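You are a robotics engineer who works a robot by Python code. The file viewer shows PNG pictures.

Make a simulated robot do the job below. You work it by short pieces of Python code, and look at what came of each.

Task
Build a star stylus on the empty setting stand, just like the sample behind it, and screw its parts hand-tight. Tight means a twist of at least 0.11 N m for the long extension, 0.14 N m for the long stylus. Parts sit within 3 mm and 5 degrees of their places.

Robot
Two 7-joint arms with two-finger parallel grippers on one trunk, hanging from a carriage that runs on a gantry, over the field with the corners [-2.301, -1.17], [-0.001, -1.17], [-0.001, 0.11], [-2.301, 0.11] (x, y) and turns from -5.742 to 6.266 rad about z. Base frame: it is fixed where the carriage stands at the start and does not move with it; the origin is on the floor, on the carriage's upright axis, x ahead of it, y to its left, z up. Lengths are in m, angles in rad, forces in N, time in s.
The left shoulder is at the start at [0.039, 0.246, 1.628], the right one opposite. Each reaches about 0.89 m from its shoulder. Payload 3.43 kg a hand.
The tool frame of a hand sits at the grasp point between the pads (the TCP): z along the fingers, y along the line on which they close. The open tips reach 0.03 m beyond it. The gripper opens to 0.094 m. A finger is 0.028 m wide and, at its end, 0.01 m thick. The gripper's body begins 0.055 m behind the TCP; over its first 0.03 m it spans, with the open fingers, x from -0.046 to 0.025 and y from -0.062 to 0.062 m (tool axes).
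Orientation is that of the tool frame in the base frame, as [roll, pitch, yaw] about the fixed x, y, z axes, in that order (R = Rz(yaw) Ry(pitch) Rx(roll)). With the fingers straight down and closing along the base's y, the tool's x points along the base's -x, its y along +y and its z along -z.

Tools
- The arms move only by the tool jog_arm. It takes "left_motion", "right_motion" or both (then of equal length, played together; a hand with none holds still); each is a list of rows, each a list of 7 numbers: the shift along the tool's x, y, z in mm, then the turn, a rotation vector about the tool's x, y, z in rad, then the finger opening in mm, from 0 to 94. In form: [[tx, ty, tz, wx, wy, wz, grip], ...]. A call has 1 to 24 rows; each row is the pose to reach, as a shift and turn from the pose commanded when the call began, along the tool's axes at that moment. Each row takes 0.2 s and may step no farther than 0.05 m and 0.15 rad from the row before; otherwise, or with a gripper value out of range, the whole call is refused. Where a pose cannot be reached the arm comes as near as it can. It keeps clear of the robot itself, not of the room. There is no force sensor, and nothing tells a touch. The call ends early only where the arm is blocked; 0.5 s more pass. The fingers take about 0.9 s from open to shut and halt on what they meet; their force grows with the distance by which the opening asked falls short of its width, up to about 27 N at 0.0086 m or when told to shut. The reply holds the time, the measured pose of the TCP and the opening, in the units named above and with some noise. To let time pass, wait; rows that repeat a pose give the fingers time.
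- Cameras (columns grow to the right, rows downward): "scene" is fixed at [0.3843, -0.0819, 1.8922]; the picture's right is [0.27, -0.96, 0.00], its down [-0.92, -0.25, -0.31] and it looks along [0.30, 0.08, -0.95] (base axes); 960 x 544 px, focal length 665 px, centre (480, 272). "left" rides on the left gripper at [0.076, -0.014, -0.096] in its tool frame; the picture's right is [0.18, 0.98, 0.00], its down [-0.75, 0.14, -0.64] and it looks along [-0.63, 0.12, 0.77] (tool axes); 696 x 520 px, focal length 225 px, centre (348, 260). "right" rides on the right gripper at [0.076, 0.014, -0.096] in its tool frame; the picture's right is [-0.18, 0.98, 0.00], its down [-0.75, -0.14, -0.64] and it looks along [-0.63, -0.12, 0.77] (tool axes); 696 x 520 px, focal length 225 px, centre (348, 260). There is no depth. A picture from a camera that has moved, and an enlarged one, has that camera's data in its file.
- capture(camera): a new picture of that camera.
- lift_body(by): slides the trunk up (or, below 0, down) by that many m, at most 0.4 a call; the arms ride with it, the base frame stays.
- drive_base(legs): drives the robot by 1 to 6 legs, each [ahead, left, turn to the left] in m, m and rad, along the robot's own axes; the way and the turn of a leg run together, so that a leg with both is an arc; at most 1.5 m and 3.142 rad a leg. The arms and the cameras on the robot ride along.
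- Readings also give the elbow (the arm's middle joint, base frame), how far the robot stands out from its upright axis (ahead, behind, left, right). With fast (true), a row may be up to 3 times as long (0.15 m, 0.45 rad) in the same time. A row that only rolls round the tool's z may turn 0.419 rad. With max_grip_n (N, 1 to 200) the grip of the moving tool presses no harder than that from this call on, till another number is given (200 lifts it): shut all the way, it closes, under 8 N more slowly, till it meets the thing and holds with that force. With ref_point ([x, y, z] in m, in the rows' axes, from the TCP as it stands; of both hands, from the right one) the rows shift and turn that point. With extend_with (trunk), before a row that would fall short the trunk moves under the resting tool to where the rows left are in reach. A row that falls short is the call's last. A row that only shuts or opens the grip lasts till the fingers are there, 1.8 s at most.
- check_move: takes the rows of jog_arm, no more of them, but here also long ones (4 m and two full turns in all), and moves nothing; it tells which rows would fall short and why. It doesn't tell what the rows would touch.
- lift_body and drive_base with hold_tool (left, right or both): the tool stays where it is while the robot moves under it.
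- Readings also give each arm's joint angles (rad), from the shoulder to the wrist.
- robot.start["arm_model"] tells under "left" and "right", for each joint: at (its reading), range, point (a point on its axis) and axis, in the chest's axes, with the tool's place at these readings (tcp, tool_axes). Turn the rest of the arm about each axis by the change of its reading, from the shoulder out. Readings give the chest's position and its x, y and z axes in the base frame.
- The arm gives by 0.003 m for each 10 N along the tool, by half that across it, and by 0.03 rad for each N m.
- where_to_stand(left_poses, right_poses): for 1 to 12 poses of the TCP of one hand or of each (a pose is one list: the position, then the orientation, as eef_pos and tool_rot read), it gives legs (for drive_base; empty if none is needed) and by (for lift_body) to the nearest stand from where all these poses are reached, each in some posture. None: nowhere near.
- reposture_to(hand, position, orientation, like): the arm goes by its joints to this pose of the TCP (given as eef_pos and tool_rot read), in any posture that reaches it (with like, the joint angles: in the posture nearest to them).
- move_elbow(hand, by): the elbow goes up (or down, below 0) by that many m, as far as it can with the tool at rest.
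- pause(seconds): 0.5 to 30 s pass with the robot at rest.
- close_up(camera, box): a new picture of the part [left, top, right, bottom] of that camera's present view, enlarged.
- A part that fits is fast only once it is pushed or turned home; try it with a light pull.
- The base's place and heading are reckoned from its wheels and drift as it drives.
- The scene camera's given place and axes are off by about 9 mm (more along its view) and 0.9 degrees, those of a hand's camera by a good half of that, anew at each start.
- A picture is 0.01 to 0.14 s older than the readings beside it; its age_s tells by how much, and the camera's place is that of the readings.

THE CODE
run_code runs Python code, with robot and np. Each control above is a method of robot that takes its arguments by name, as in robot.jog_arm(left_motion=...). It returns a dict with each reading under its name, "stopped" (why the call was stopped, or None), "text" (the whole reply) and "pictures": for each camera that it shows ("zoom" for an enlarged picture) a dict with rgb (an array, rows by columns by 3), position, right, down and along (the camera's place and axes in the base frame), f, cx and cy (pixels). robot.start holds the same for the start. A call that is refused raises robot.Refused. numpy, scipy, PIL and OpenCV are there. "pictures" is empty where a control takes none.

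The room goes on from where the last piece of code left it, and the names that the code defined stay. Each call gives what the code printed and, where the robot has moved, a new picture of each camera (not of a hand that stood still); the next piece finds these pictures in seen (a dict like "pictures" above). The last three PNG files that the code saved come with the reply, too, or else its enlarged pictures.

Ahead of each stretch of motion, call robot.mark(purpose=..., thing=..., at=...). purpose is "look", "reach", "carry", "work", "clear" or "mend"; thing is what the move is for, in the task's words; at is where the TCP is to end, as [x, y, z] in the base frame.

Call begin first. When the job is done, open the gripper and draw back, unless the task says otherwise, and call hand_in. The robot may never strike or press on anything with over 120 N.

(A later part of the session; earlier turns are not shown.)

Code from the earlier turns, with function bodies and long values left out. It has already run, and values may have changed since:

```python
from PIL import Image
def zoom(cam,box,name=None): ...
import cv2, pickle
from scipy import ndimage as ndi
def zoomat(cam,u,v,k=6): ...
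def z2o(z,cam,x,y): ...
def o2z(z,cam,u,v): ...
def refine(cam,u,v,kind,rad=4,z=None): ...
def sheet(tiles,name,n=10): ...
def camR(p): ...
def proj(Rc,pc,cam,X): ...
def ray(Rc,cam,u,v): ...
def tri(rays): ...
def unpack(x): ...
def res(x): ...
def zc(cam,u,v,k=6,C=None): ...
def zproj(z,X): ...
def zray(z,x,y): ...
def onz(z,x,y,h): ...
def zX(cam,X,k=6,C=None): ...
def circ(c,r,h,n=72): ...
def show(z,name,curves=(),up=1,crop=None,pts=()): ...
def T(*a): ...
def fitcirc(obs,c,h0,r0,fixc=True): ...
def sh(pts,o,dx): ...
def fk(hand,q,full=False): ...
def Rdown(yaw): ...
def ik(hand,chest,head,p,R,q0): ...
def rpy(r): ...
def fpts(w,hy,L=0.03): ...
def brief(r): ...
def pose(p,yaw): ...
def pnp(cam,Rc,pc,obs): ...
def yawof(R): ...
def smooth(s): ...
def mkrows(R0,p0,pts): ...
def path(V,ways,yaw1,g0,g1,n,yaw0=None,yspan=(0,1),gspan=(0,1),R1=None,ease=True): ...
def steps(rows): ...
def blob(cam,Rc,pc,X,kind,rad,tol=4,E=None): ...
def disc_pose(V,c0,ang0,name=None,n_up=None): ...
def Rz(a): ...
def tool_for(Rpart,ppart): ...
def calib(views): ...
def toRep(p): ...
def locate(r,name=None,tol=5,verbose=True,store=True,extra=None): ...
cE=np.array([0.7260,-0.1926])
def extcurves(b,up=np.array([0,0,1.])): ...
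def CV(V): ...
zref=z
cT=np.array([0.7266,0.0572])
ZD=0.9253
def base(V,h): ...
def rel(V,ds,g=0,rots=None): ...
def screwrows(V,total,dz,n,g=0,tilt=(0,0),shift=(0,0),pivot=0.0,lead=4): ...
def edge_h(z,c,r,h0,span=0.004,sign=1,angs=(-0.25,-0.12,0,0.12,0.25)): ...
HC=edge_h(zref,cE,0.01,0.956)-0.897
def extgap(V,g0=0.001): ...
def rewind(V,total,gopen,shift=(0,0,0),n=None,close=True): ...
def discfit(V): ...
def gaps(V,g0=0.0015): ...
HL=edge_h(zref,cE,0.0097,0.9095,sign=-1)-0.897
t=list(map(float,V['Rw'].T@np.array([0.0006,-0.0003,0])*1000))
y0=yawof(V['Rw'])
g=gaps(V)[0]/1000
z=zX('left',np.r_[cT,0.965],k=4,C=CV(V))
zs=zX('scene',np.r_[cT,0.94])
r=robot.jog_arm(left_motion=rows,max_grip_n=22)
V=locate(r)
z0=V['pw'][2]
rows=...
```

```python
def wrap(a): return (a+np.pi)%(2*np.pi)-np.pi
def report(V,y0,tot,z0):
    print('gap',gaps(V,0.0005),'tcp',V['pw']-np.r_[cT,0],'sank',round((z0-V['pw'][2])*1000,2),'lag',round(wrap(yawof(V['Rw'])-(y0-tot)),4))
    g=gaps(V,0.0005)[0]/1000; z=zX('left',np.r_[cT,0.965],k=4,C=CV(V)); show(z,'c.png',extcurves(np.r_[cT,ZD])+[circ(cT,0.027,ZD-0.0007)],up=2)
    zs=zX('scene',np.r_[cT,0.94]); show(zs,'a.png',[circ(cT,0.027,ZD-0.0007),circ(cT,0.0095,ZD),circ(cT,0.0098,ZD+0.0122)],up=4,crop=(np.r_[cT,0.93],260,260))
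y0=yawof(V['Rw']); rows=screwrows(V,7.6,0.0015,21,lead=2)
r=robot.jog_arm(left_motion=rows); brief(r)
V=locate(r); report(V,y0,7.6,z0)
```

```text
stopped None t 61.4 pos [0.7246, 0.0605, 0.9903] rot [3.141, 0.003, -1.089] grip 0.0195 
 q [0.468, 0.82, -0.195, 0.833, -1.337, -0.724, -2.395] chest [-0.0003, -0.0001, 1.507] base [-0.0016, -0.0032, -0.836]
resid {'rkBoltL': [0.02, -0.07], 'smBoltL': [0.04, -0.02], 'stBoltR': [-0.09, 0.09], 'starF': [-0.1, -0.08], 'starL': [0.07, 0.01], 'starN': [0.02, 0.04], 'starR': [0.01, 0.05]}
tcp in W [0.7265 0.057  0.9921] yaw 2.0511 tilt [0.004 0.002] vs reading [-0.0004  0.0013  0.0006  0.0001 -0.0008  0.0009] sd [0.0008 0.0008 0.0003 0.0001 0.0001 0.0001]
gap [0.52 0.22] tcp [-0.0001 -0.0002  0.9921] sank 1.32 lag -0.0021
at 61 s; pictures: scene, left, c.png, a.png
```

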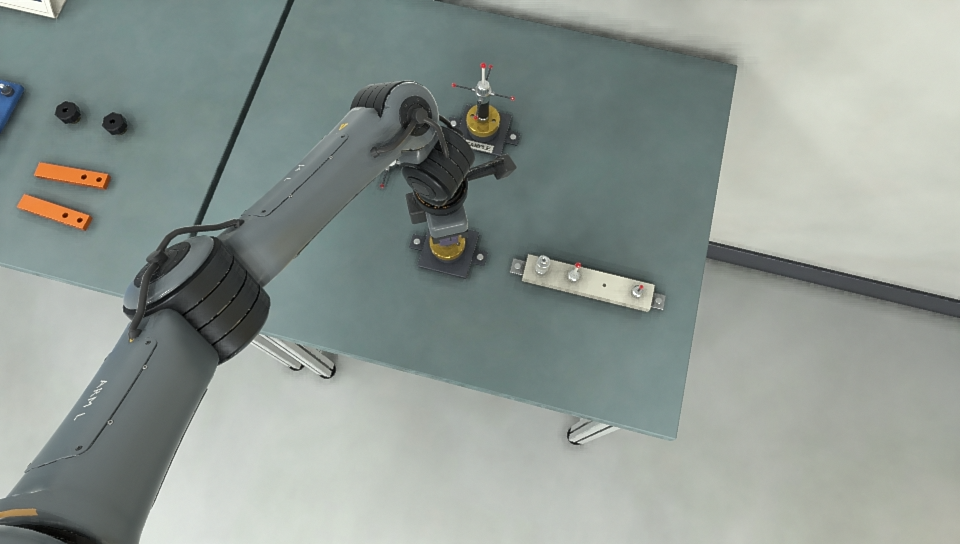

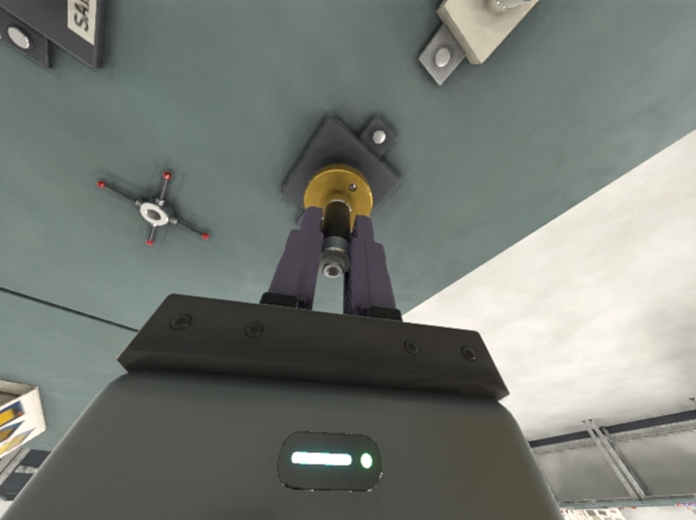

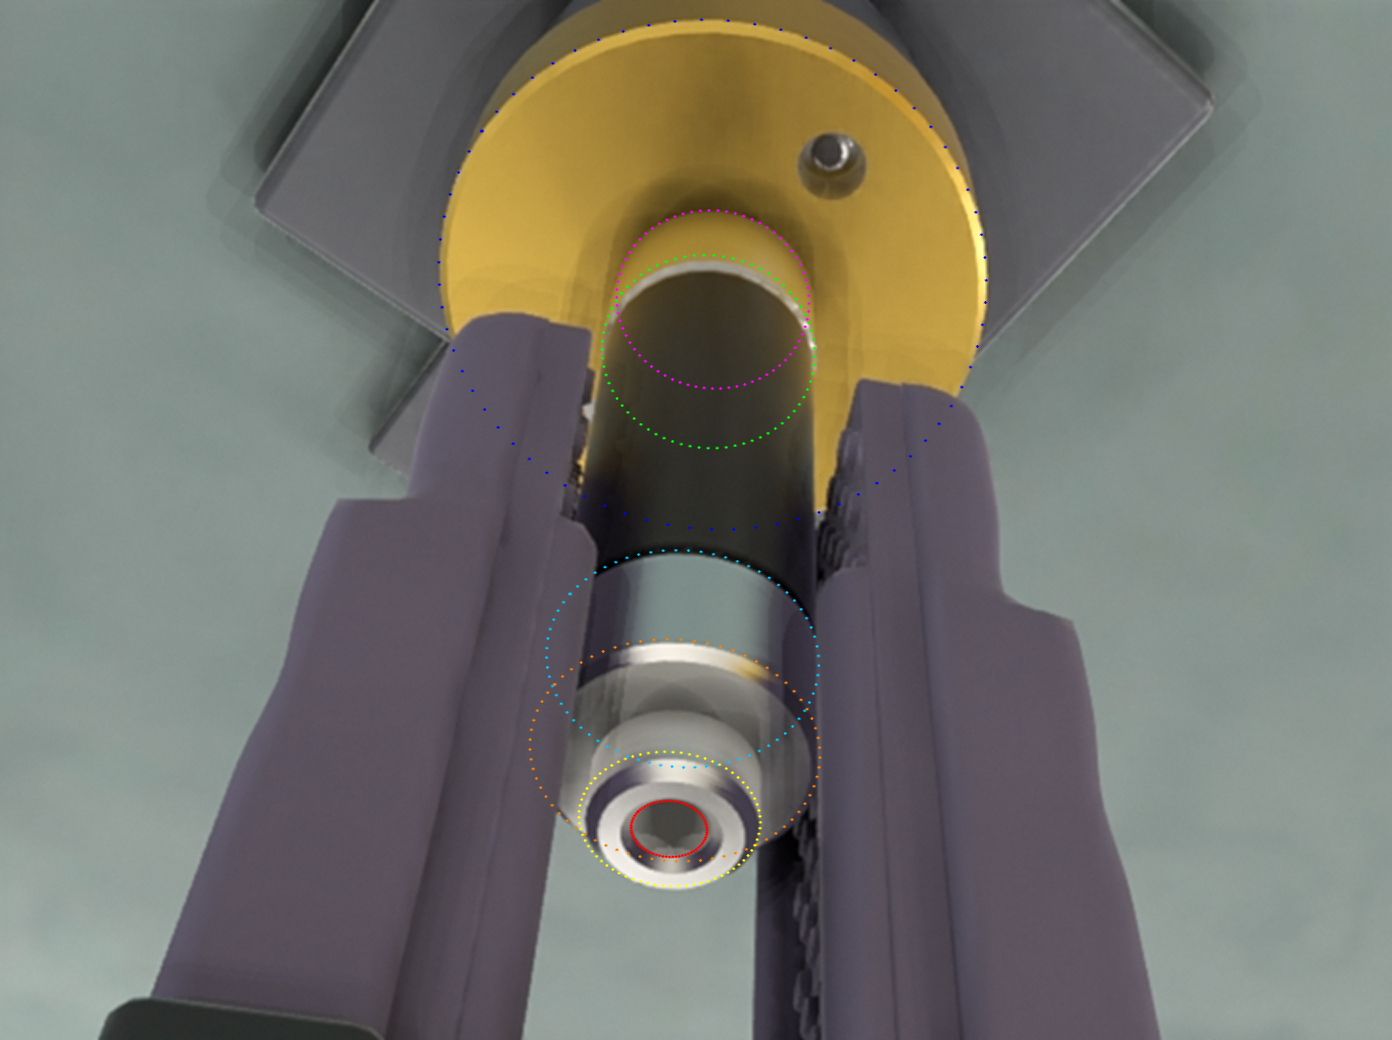

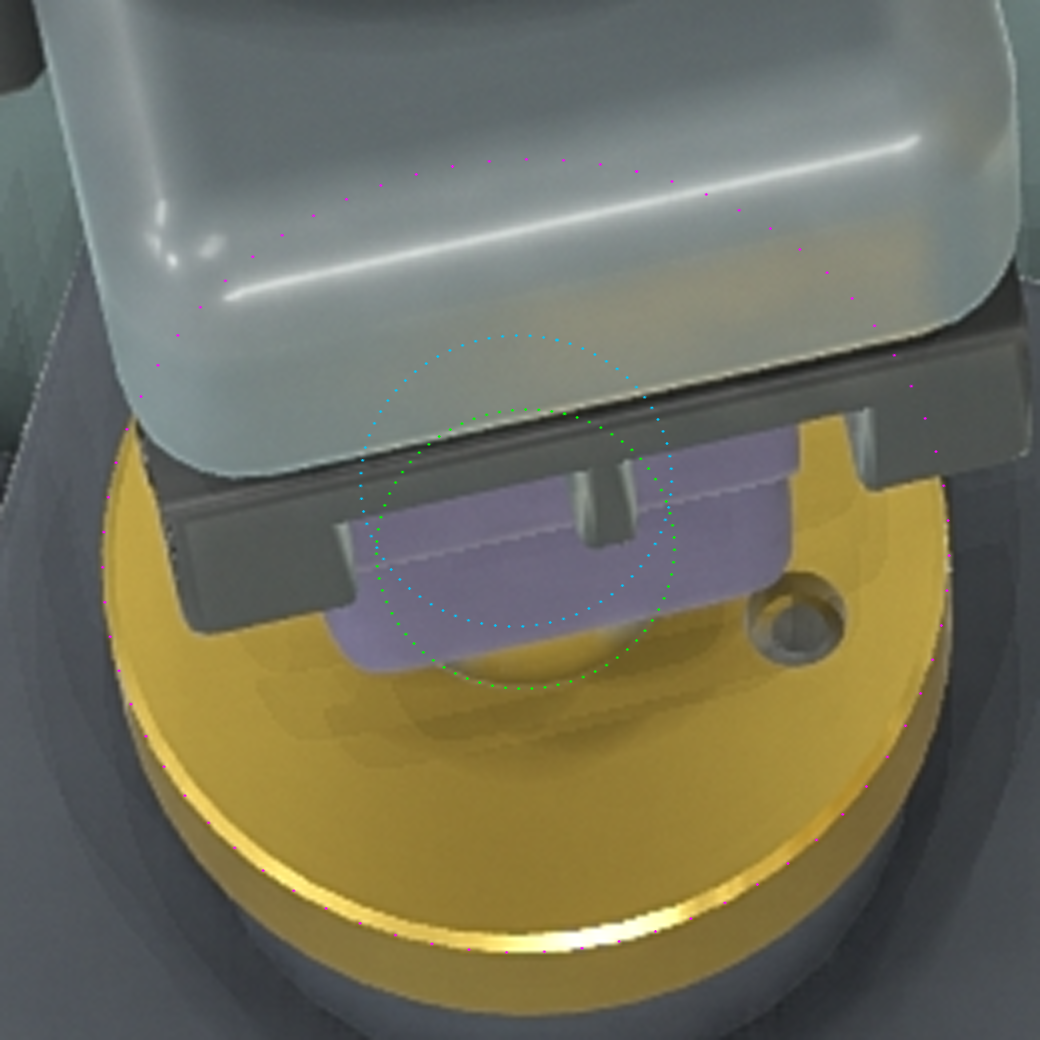

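```python
rows=rewind(V,6.0,34,shift=(0,0.0001,0.0002)); rows.append(rows[-1][:6]+[0]); print(len(rows),robot.check_move(left_motion=rows)['text'])
y0=yawof(V['Rw'])
r=robot.jog_arm(left_motion=rows,max_grip_n=22); brief(r)
V=locate(r); z0=V['pw'][2]; print('gap',gaps(V,0.0005),'tcp',V['pw']-np.r_[cT,0],'lag',wrap(yawof(V['Rw'])-y0-6.0))
y0=yawof(V['Rw']); rows=screwrows(V,4.0,0.001,14,lead=2)
r=robot.jog_arm(left_motion=rows); brief(r)
V=locate(r); report(V,y0,4.0,z0)
```

```text
18 every row is in reach
stopped None t 66.7 pos [0.725, 0.0596, 0.9909] rot [3.138, 0.007, -1.373] grip 0.0189 
 q [0.326, 0.248, 0.606, 1.173, 0.236, -1.587, 1.717] chest [-0.0002, -0.0001, 1.5074] base [-0.0015, -0.0032, -0.836]
resid {'rkBoltL': [-0.04, -0.0], 'smBoltL': [-0.02, -0.08], 'stBoltR': [0.02, 0.05], 'starF': [-0.03, -0.01], 'starL': [0.09, -0.01], 'starN': [0.05, 0.03], 'starR': [-0.0, 0.02]}
tcp in W [0.7266 0.0578 0.9917] yaw 1.7652 tilt [0.008  0.0034] vs reading [-0.0002 -0.0002 -0.0014 -0.0002  0.0009 -0.0001] sd [0.0008 0.0008 0.0002 0.0001 0.0001 0.0001]
gap [0.54 0.18] tcp [0.     0.0006 0.9917] lag -0.002769564257922852
stopped None t 69.9 pos [0.7236, 0.0602, 0.9904] rot [-3.14, 0.001, 0.911] grip 0.0189 
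 q [0.393, 0.642, 0.279, 0.838, -1.328, -1.115, -0.649] chest [-0.0001, -0.0, 1.5074] base [-0.0015, -0.0032, -0.836]
resid {'stBoltL': [0.0, 0.02], 'smBoltR': [0.0, -0.02]}
tcp in W [0.7264 0.0564 0.9916] yaw -2.2314 tilt [0.0022 0.0006] vs reading [-0.     -0.      0.0013  0.001  -0.0012  0.0004] sd [0.0012 0.0012 0.0004 0.0002 0.0001 0.0002]
gap [0.94 0.44] tcp [-0.0002 -0.0008  0.9916] sank 0.02 lag 0.0035
at 70 s; pictures: scene, left, c.png, a.png
```

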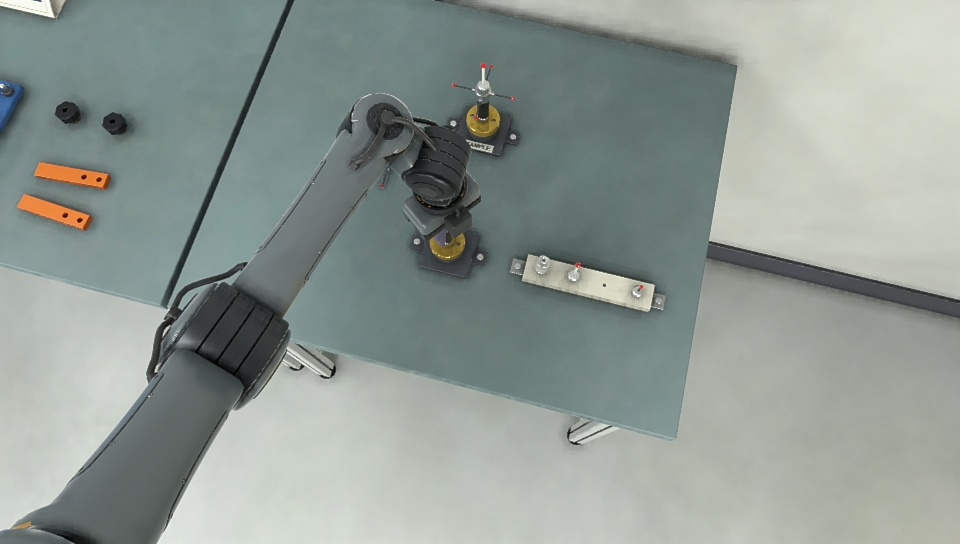

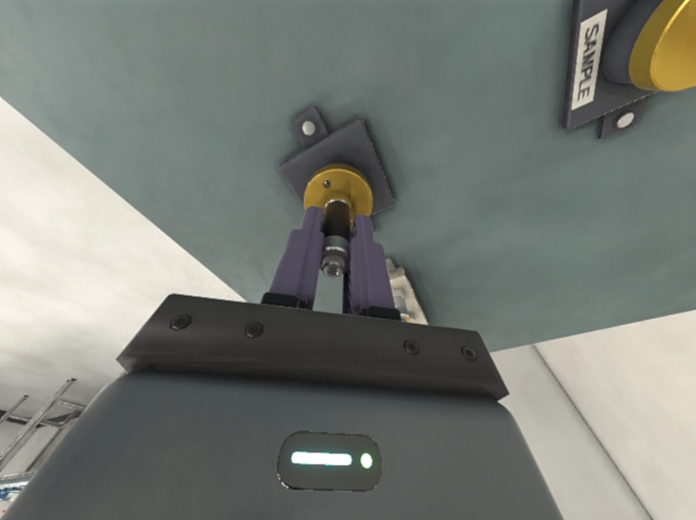

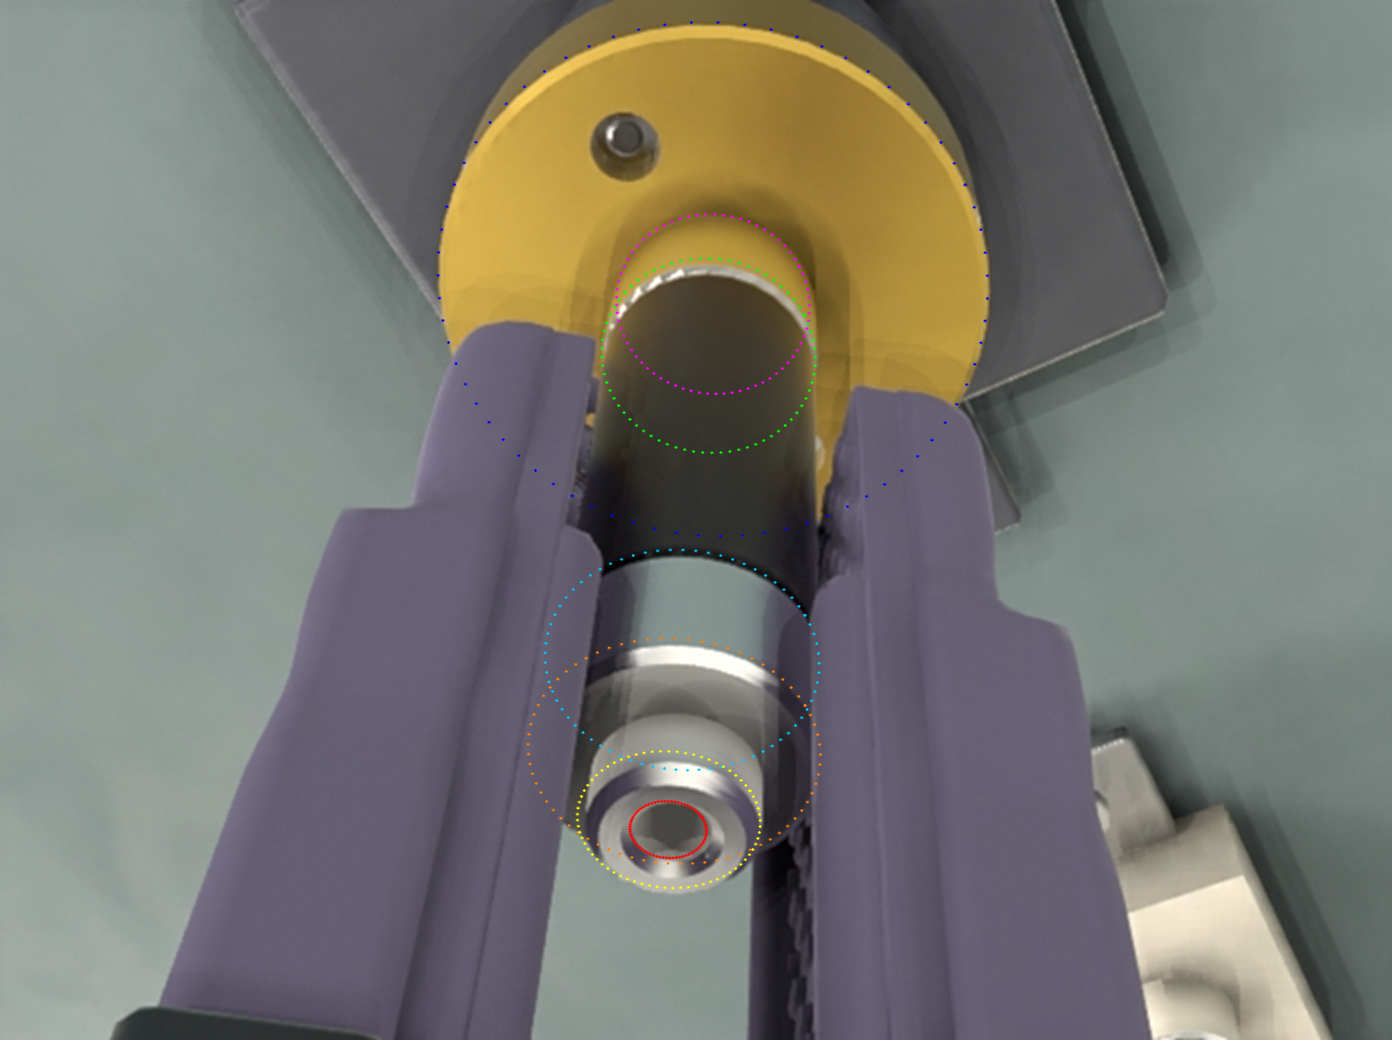

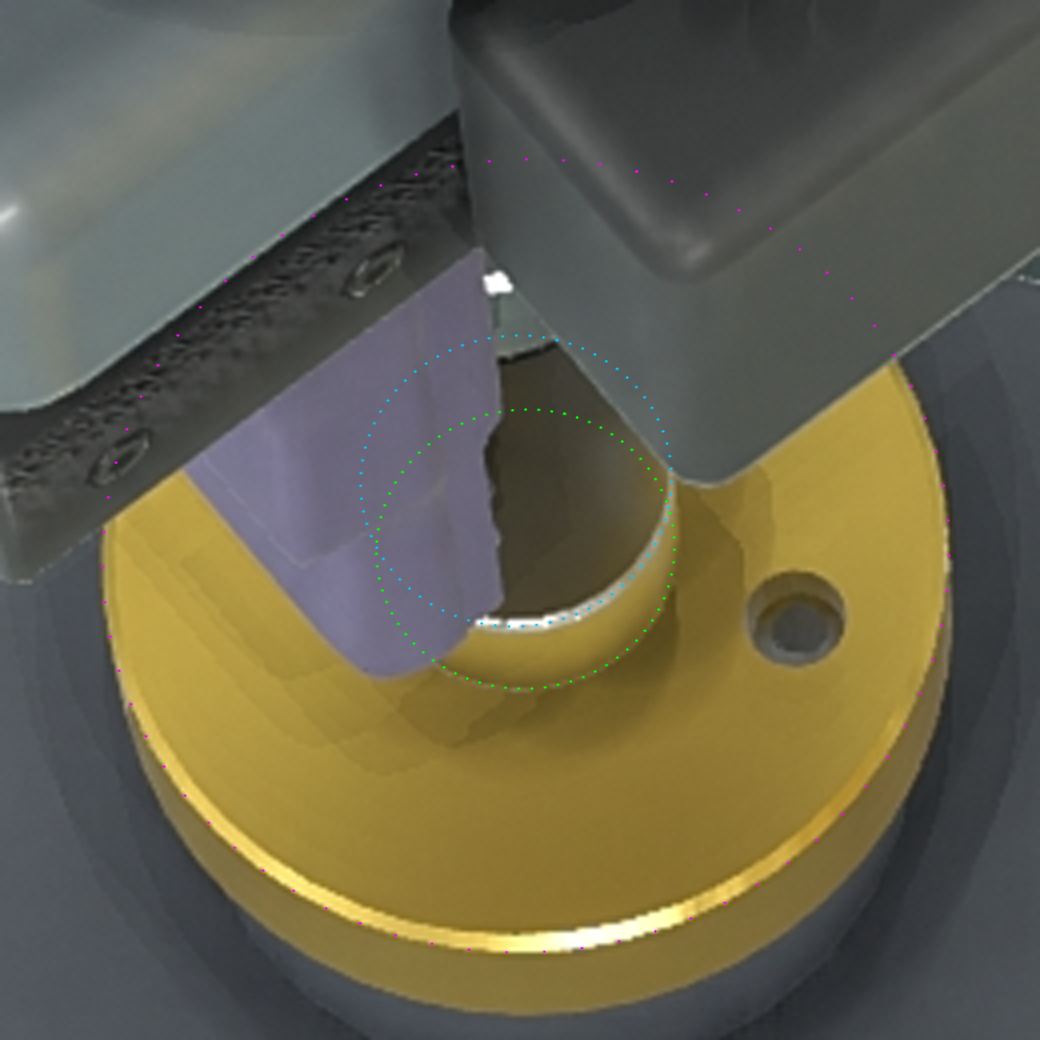

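```python
def topview(V,h=ZD+0.0767,R=0.0075,n=600,cam='left'):
    z=zX(cam,np.r_[cT,h],k=6,C=CV(V) if cam=='left' else None)
    s=np.linspace(-R,R,n); X=np.stack([cT[0]-s[:,None]+0*s[None,:],cT[1]-s[None,:]+0*s[:,None],np.full((n,n),h)],-1).reshape(-1,3)
    q=(zproj(z,X)-0.5).astype(np.float32); return cv2.remap(z['rgb'],q[:,0].reshape(n,n),q[:,1].reshape(n,n),cv2.INTER_CUBIC)
z=zX('left',np.r_[cT,ZD+0.0767],k=6,C=CV(V)); T1,_=show(z,'b.png',up=4,crop=(np.r_[cT,ZD+0.074],280,280))
zs1=zX('scene',np.r_[cT,0.94])
```

```text
at 70 s; pictures: b.png
```

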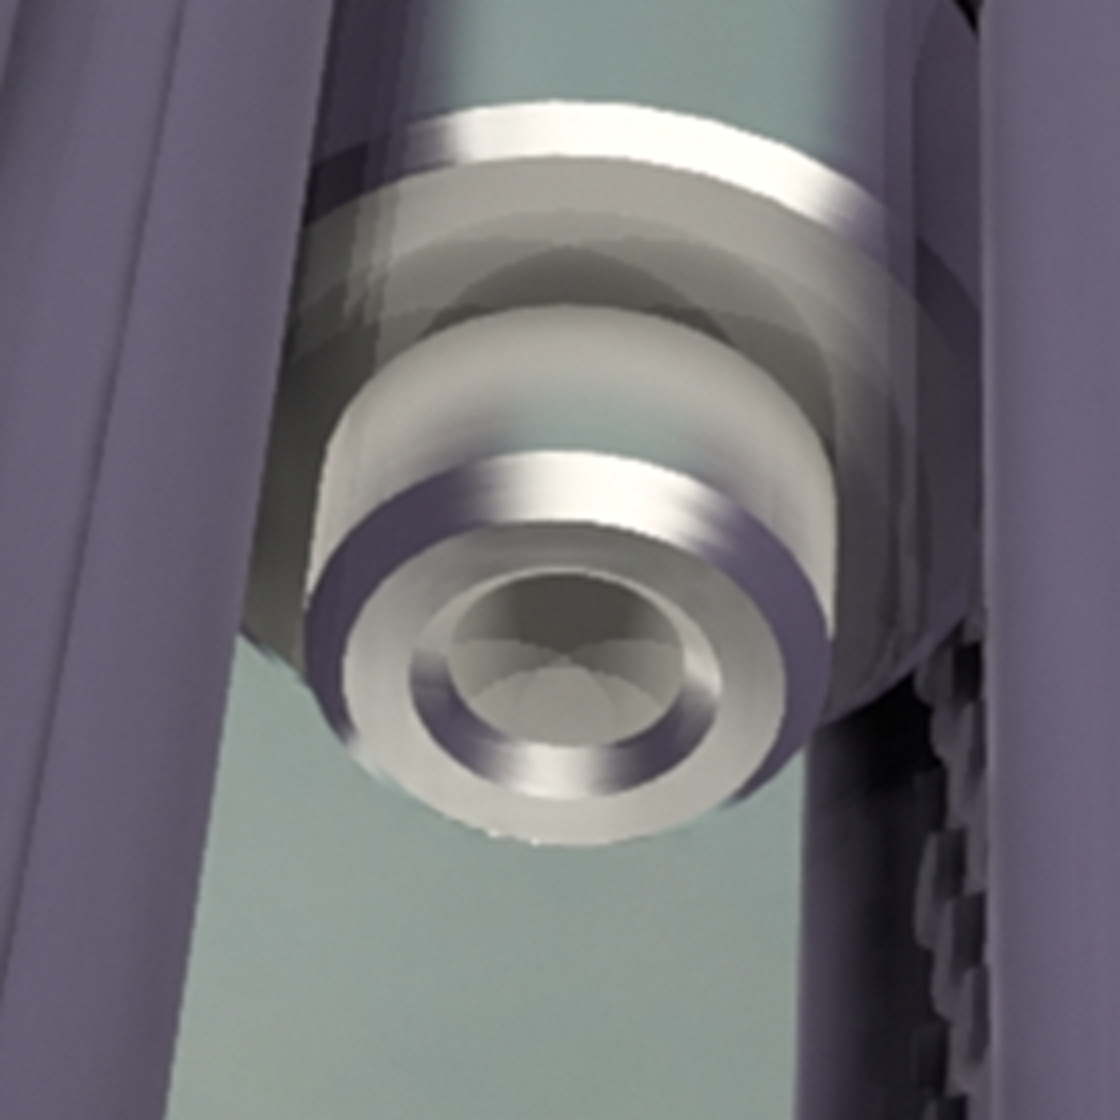

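```python
def rimprofile(V,r,h,c=None,span=0.55,cam='left',sign=0,w=0.0005,z=None):
    c=cT if c is None else c
    if z is None: z=zX(cam,np.r_[c,h],k=6,C=CV(V))
    g=cv2.GaussianBlur(z['rgb'].astype(np.float32).mean(2),(0,0),0.7); a0=np.arctan2(*(z['p'][:2]-c)[::-1])
    A=a0+np.arange(-span,span,0.005); rs=np.arange(r-w,r+w,0.000004); out=[]
    for a in A:
        q=zproj(z,np.c_[c[0]+rs*np.cos(a),c[1]+rs*np.sin(a),np.full(len(rs),h)])-0.5
        d=np.gradient(ndi.gaussian_filter1d(ndi.map_coordinates(g,[q[:,1],q[:,0]],order=3,mode='nearest'),12)); d=np.abs(d) if sign==0 else sign*d
        out.append(rs[np.argmax(d)])
    return A,np.array(out)
def facet(A,R,Ns=(20,24,28,32,36,40,48)):
    res={}
    for N in Ns:
        x=A-A.mean(); M=np.c_[np.ones_like(x),x,x**2,x**3,np.cos(N*A),np.sin(N*A)]; w=np.ones_like(x)
        for it in range(5):
            co=np.linalg.lstsq(M*w[:,None],R*w,rcond=None)[0]; e=R-M@co; w=1/np.sqrt(1+(e/2e-5)**2)
        res[N]=(round(1e6*np.hypot(*co[-2:]),1),round(np.arctan2(co[-1],co[-2]),2))
    return res
def facets(V):
    g=gaps(V,0.0005)[0]/1000
    for nm,r_,h_,sg in (('chamfer out',0.01,0.0695,-1),('chamfer in',0.0092,0.0702,1),('collar low',0.01,HC,-1)):
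        A,R=rimprofile(V,r_,ZD+g+h_,sign=sg); print(nm,round(R.mean()*1000,2),{k:(float(a),float(b)) for k,(a,b) in facet(A,R).items()})
facets(V)
```

```text
chamfer out 10.08 {20: (5.7, -0.52), 24: (3.8, 1.32), 28: (5.3, 2.91), 32: (11.1, -0.9), 36: (16.7, 2.04), 40: (10.7, -0.6), 48: (1.0, -2.58)}
chamfer in 9.24 {20: (11.6, 3.01), 24: (3.0, 1.05), 28: (11.6, 0.93), 32: (13.2, -1.26), 36: (6.4, 2.57), 40: (10.1, -1.39), 48: (9.3, 2.97)}
collar low 10.01 {20: (0.8, -3.13), 24: (0.8, 0.43), 28: (7.9, -2.61), 32: (5.4, 3.1), 36: (17.4, 1.79), 40: (9.9, -0.77), 48: (1.7, 1.49)}
at 70 s; pictures: 938_zoom.png, 939_zoom.png, 940_zoom.png
```

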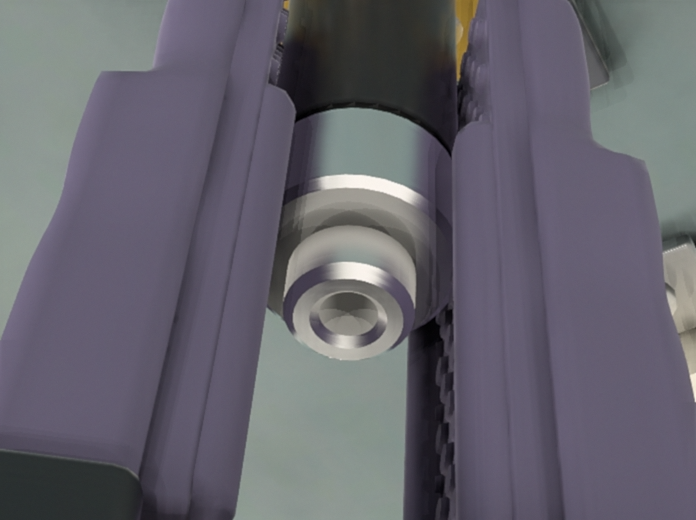

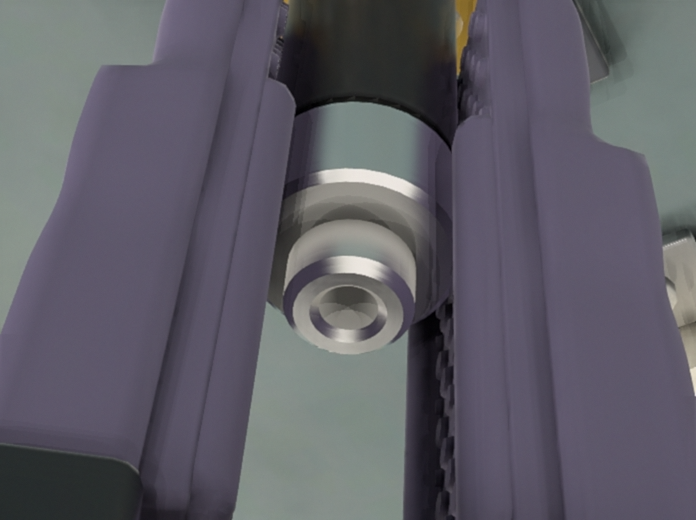

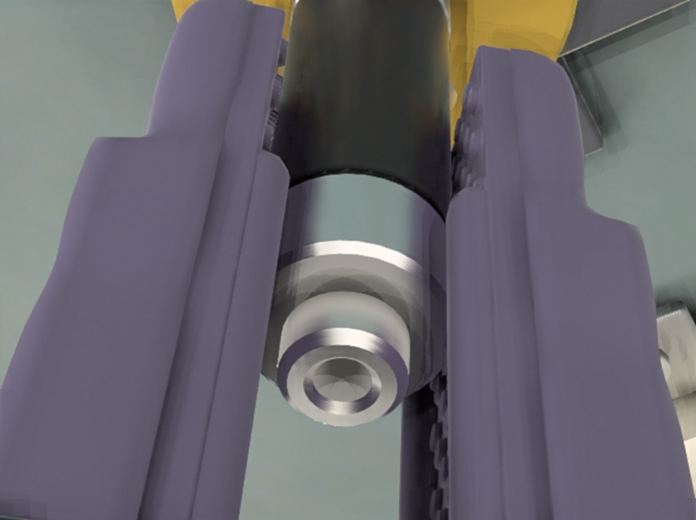

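```python
def phase(V):
    g=gaps(V,0.0005)[0]/1000; out=[]
    d=V['pc'][:2]-cT; d/=np.linalg.norm(d); t=np.array([-d[1],d[0]])
    for r_,h_,sg in ((0.01,0.0695,-1),(0.01,HC,-1)):
        ax=V['pw']+V['Rw'][:,2]*(V['pw'][2]-(ZD+h_)); c=cT+t*(t@(ax[:2]-cT))
        A,R=rimprofile(V,r_,ZD+g+h_,c=c,sign=sg); out.append(tuple(map(float,facet(A,R,(36,))[36])))
    return out
print('before',phase(V))
y0=yawof(V['Rw']); z0=V['pw'][2]
rows=[[0,0,0,0,0,a,0] for a in (0.08,0.22,0.38,0.54,0.70,0.85,0.96)]
r=robot.jog_arm(left_motion=rows,max_grip_n=27); brief(r)
V=locate(r); report(V,y0,0.96,z0); print('after',phase(V))
```

```text
before [(16.7, 2.82), (18.0, 2.72)]
stopped None t 71.6 pos [0.7236, 0.0603, 0.9902] rot [-3.141, 0.003, -0.045] grip 0.0193 
 q [0.422, 0.742, 0.03, 0.824, -1.339, -0.901, -1.466] chest [-0.0009, 0.0002, 1.5098] base [-0.0016, -0.0032, -0.836]
resid {'longBall': [-0.01, 0.12], 'rkBoltL': [-0.02, -0.1], 'shortBall': [0.02, -0.01], 'stBoltL': [0.04, 0.0], 'stBoltR': [-0.02, -0.07], 'starN': [0.0, 0.01], 'twoA': [0.01, 0.05], 'twoB': [-0.03, -0.04]}
tcp in W [0.7261 0.0572 0.9912] yaw 3.0959 tilt [-0.001  0.001] vs reading [-0.0038 -0.0007  0.0013  0.0007 -0.0004  0.0001] sd [0.0003 0.0007 0.0002 0.0001 0.0001 0.    ]
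gap [-0.04 -0.26] tcp [-0.0005 -0.      0.9912] sank 0.48 lag 0.004
after [(13.8, 0.87), (19.0, 0.56)]
at 72 s; pictures: scene, left, c.png, a.png
```

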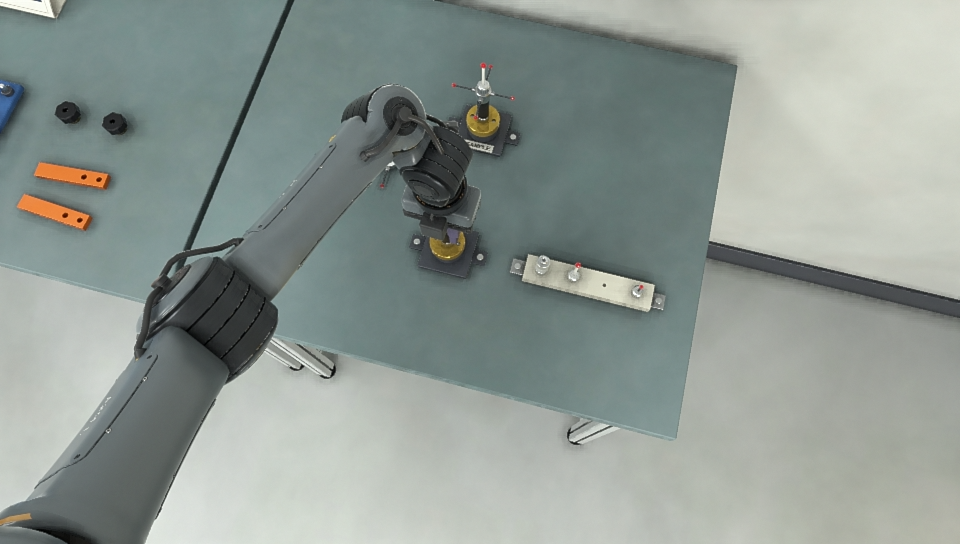

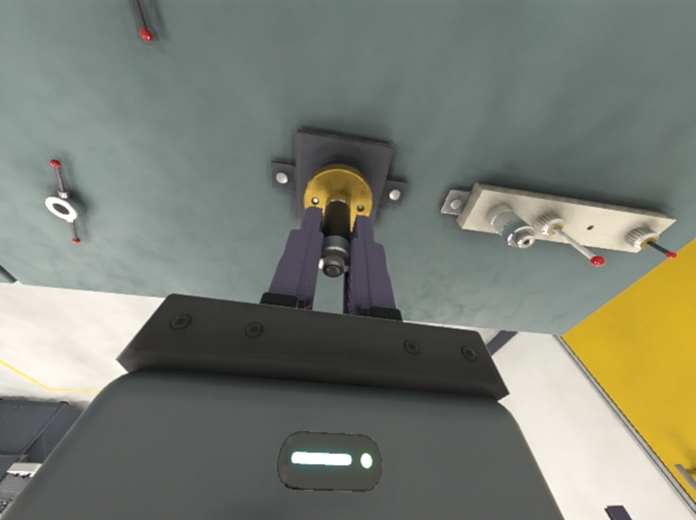

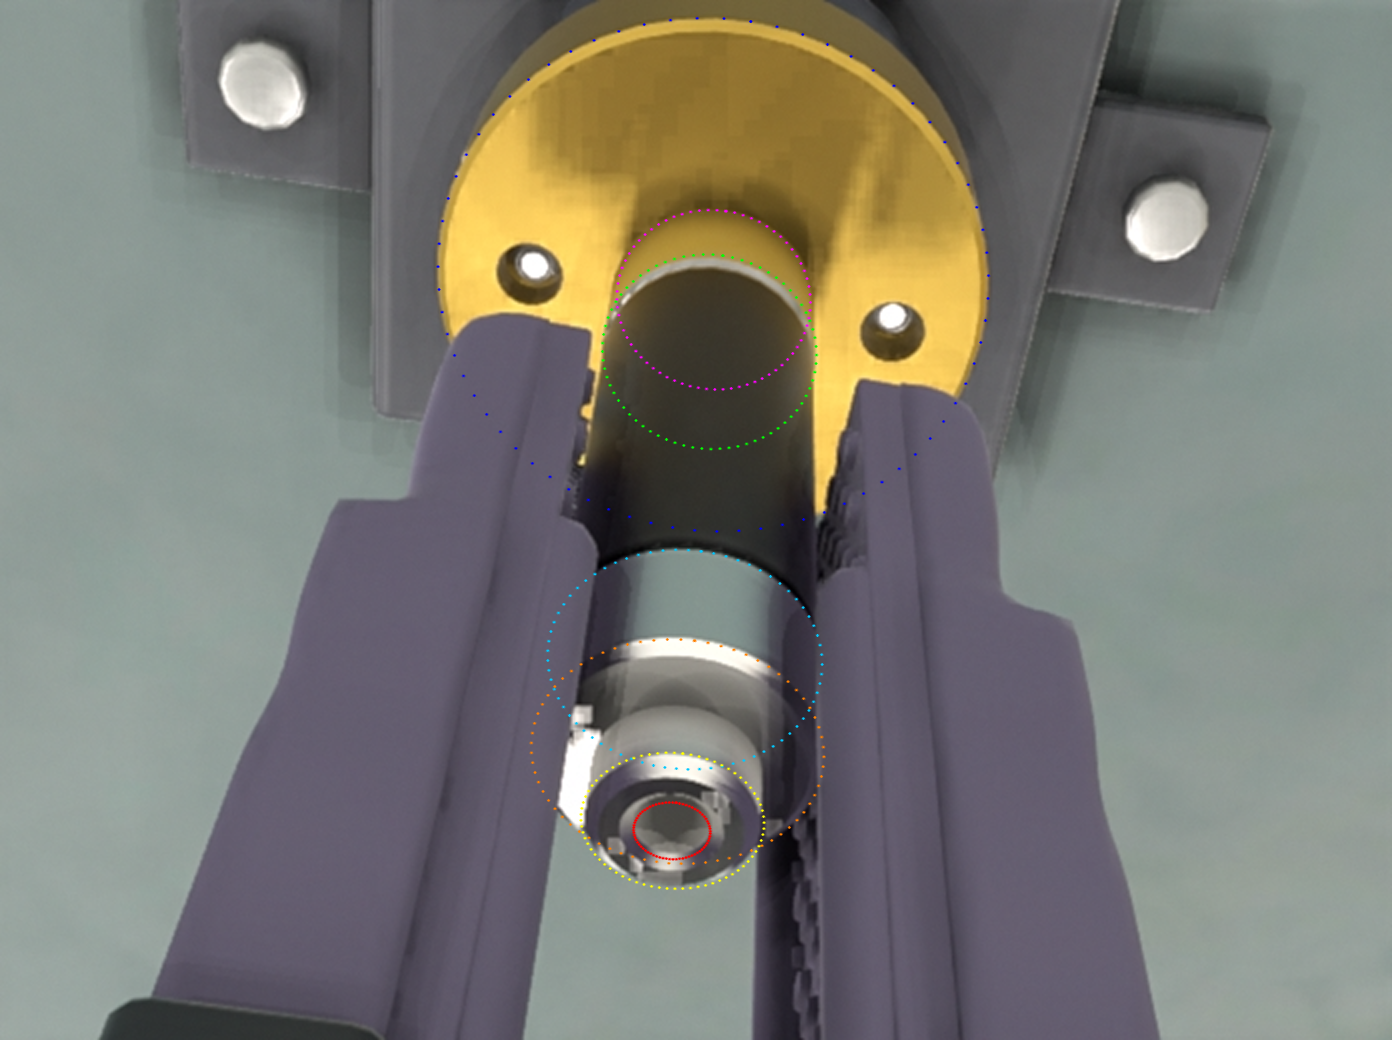

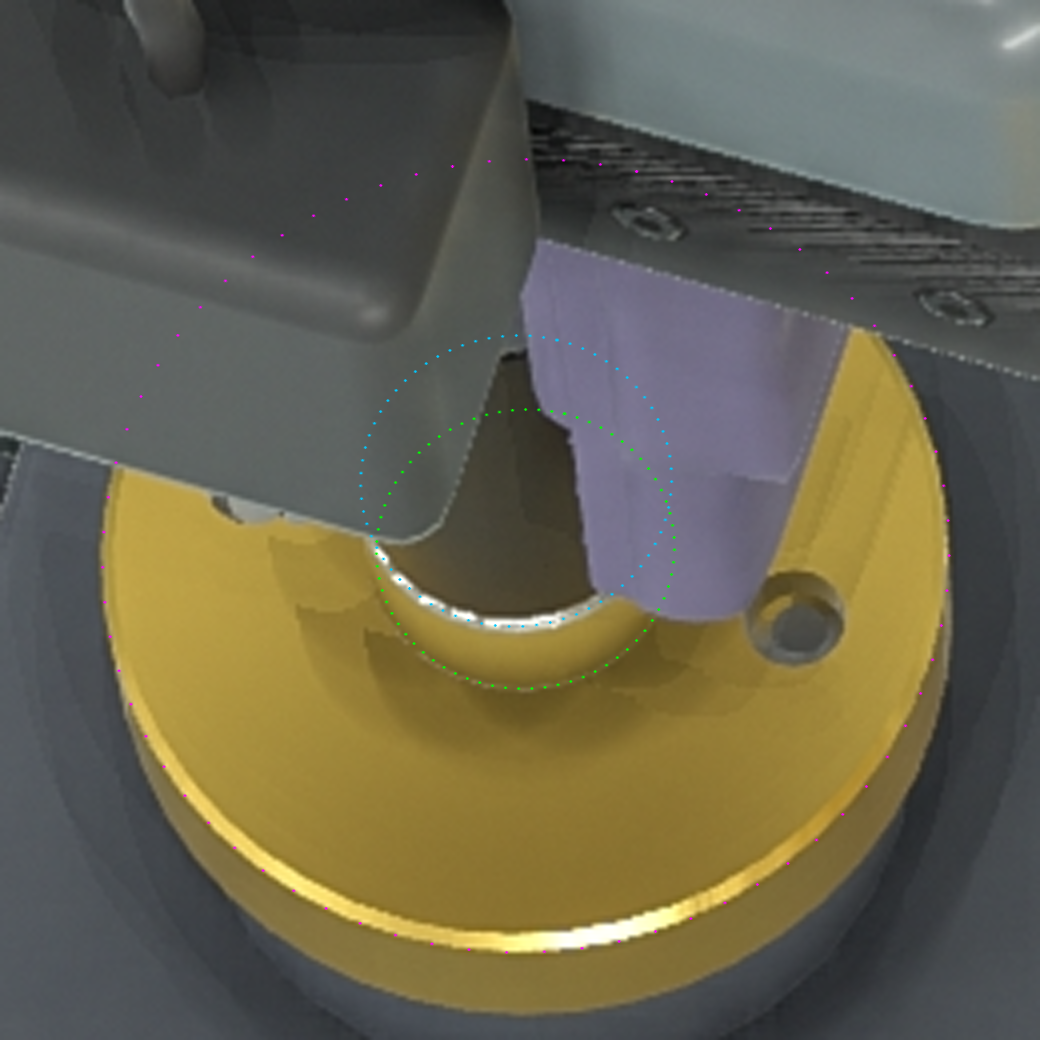

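```python
y0=yawof(V['Rw']); z0=V['pw'][2]; zs1=zX('scene',np.r_[cT,0.94])
rows=[[0,0,0,0,0,a,0] for a in (0.09,0.19,0.262)]
r=robot.jog_arm(left_motion=rows); brief(r)
V=locate(r); print('gap',gaps(V,0.0005),'lag',wrap(yawof(V['Rw'])-y0+0.262)); print('after',phase(V))
zs2=zX('scene',np.r_[cT,0.94])
Image.fromarray(np.hstack([show(q,None,up=6,crop=(np.r_[cT-[0.005,0],0.93],120,100))[0] for q in (zs1,zs2)])).save('a.png')
```

```text
stopped None t 72.6 pos [0.7252, 0.0601, 0.9898] rot [-3.14, 0.0, -0.314] grip 0.0192 
 q [0.426, 0.754, -0.005, 0.827, -1.339, -0.873, -1.716] chest [-0.0008, 0.0001, 1.5095] base [-0.0015, -0.0032, -0.836]
resid {'longBall': [0.02, 0.08], 'rkBoltL': [0.02, -0.19], 'stBoltL': [0.03, -0.01], 'stBoltR': [-0.04, -0.06], 'starL': [-0.01, 0.12], 'starN': [0.03, -0.02], 'twoA': [-0.0, -0.0], 'twoB': [-0.1, -0.03]}
tcp in W [0.7267 0.057  0.9915] yaw 2.8279 tilt [ 0.0003 -0.0018] vs reading [-0.0033 -0.      0.0024 -0.0003 -0.0004  0.0009] sd [0.0003 0.0005 0.0002 0.0001 0.0001 0.    ]
gap [2.9  1.44] lag -0.0059607742833942545
after [(12.2, 1.42), (12.5, 1.69)]
at 73 s; pictures: scene, left, a.png
```

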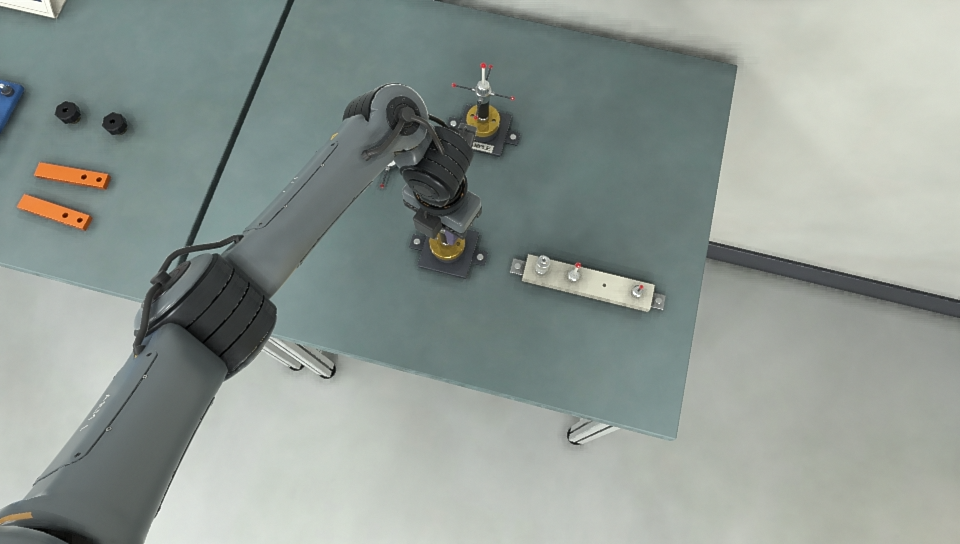

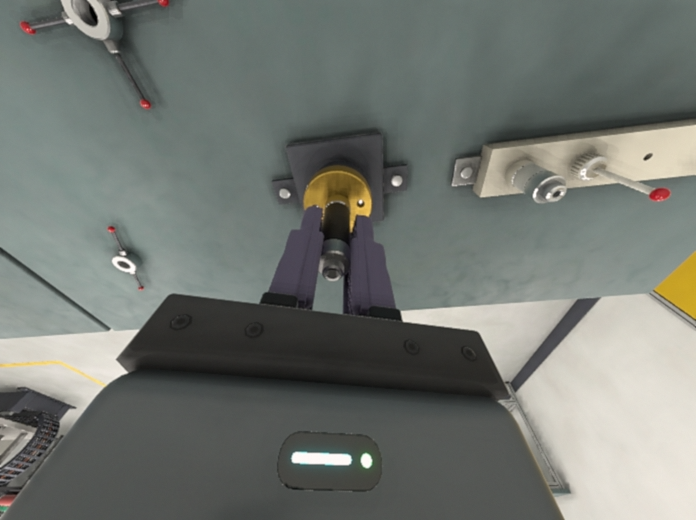

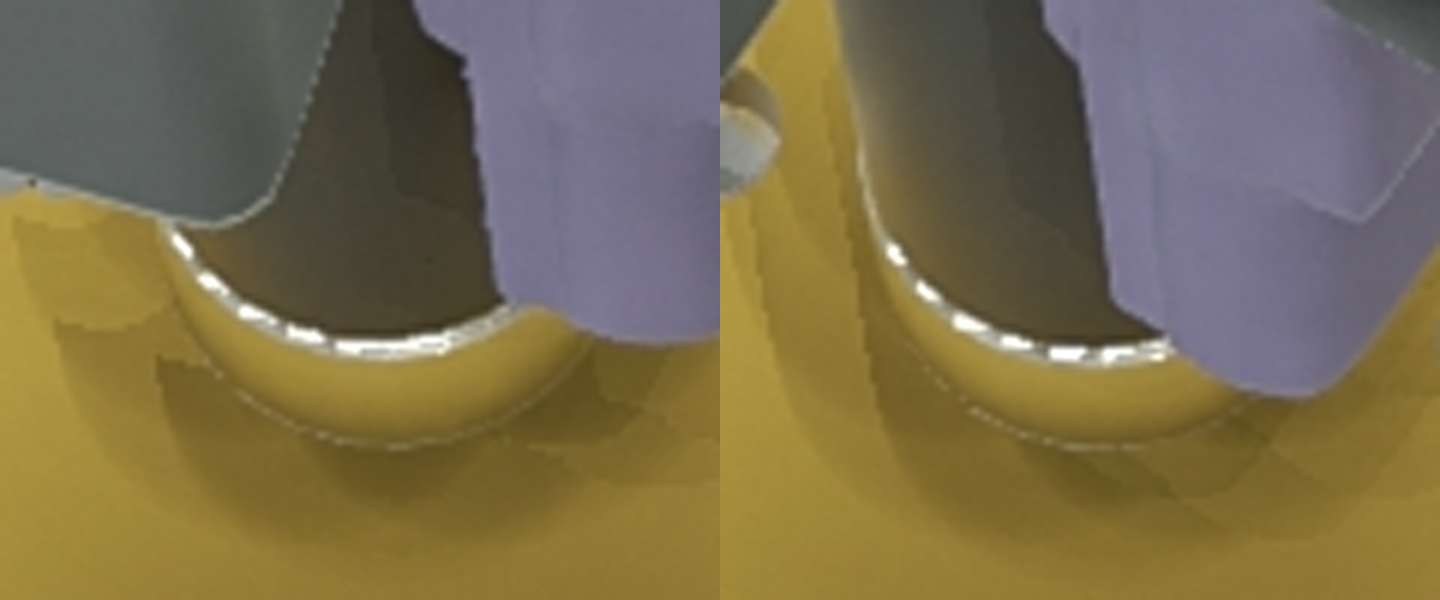

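```python
z=zX('left',np.r_[cT,0.965],k=4,C=CV(V)); show(z,'c.png',extcurves(np.r_[cT,ZD])+[circ(cT,0.027,ZD-0.0007)],up=2)
zs=zX('scene',np.r_[cT,0.94]); show(zs,'a.png',[circ(cT,0.027,ZD-0.0007),circ(cT,0.0095,ZD),circ(cT,0.0098,ZD+0.0122)],up=4,crop=(np.r_[cT,0.93],260,260))
```

```text
at 73 s; pictures: c.png, a.png
```

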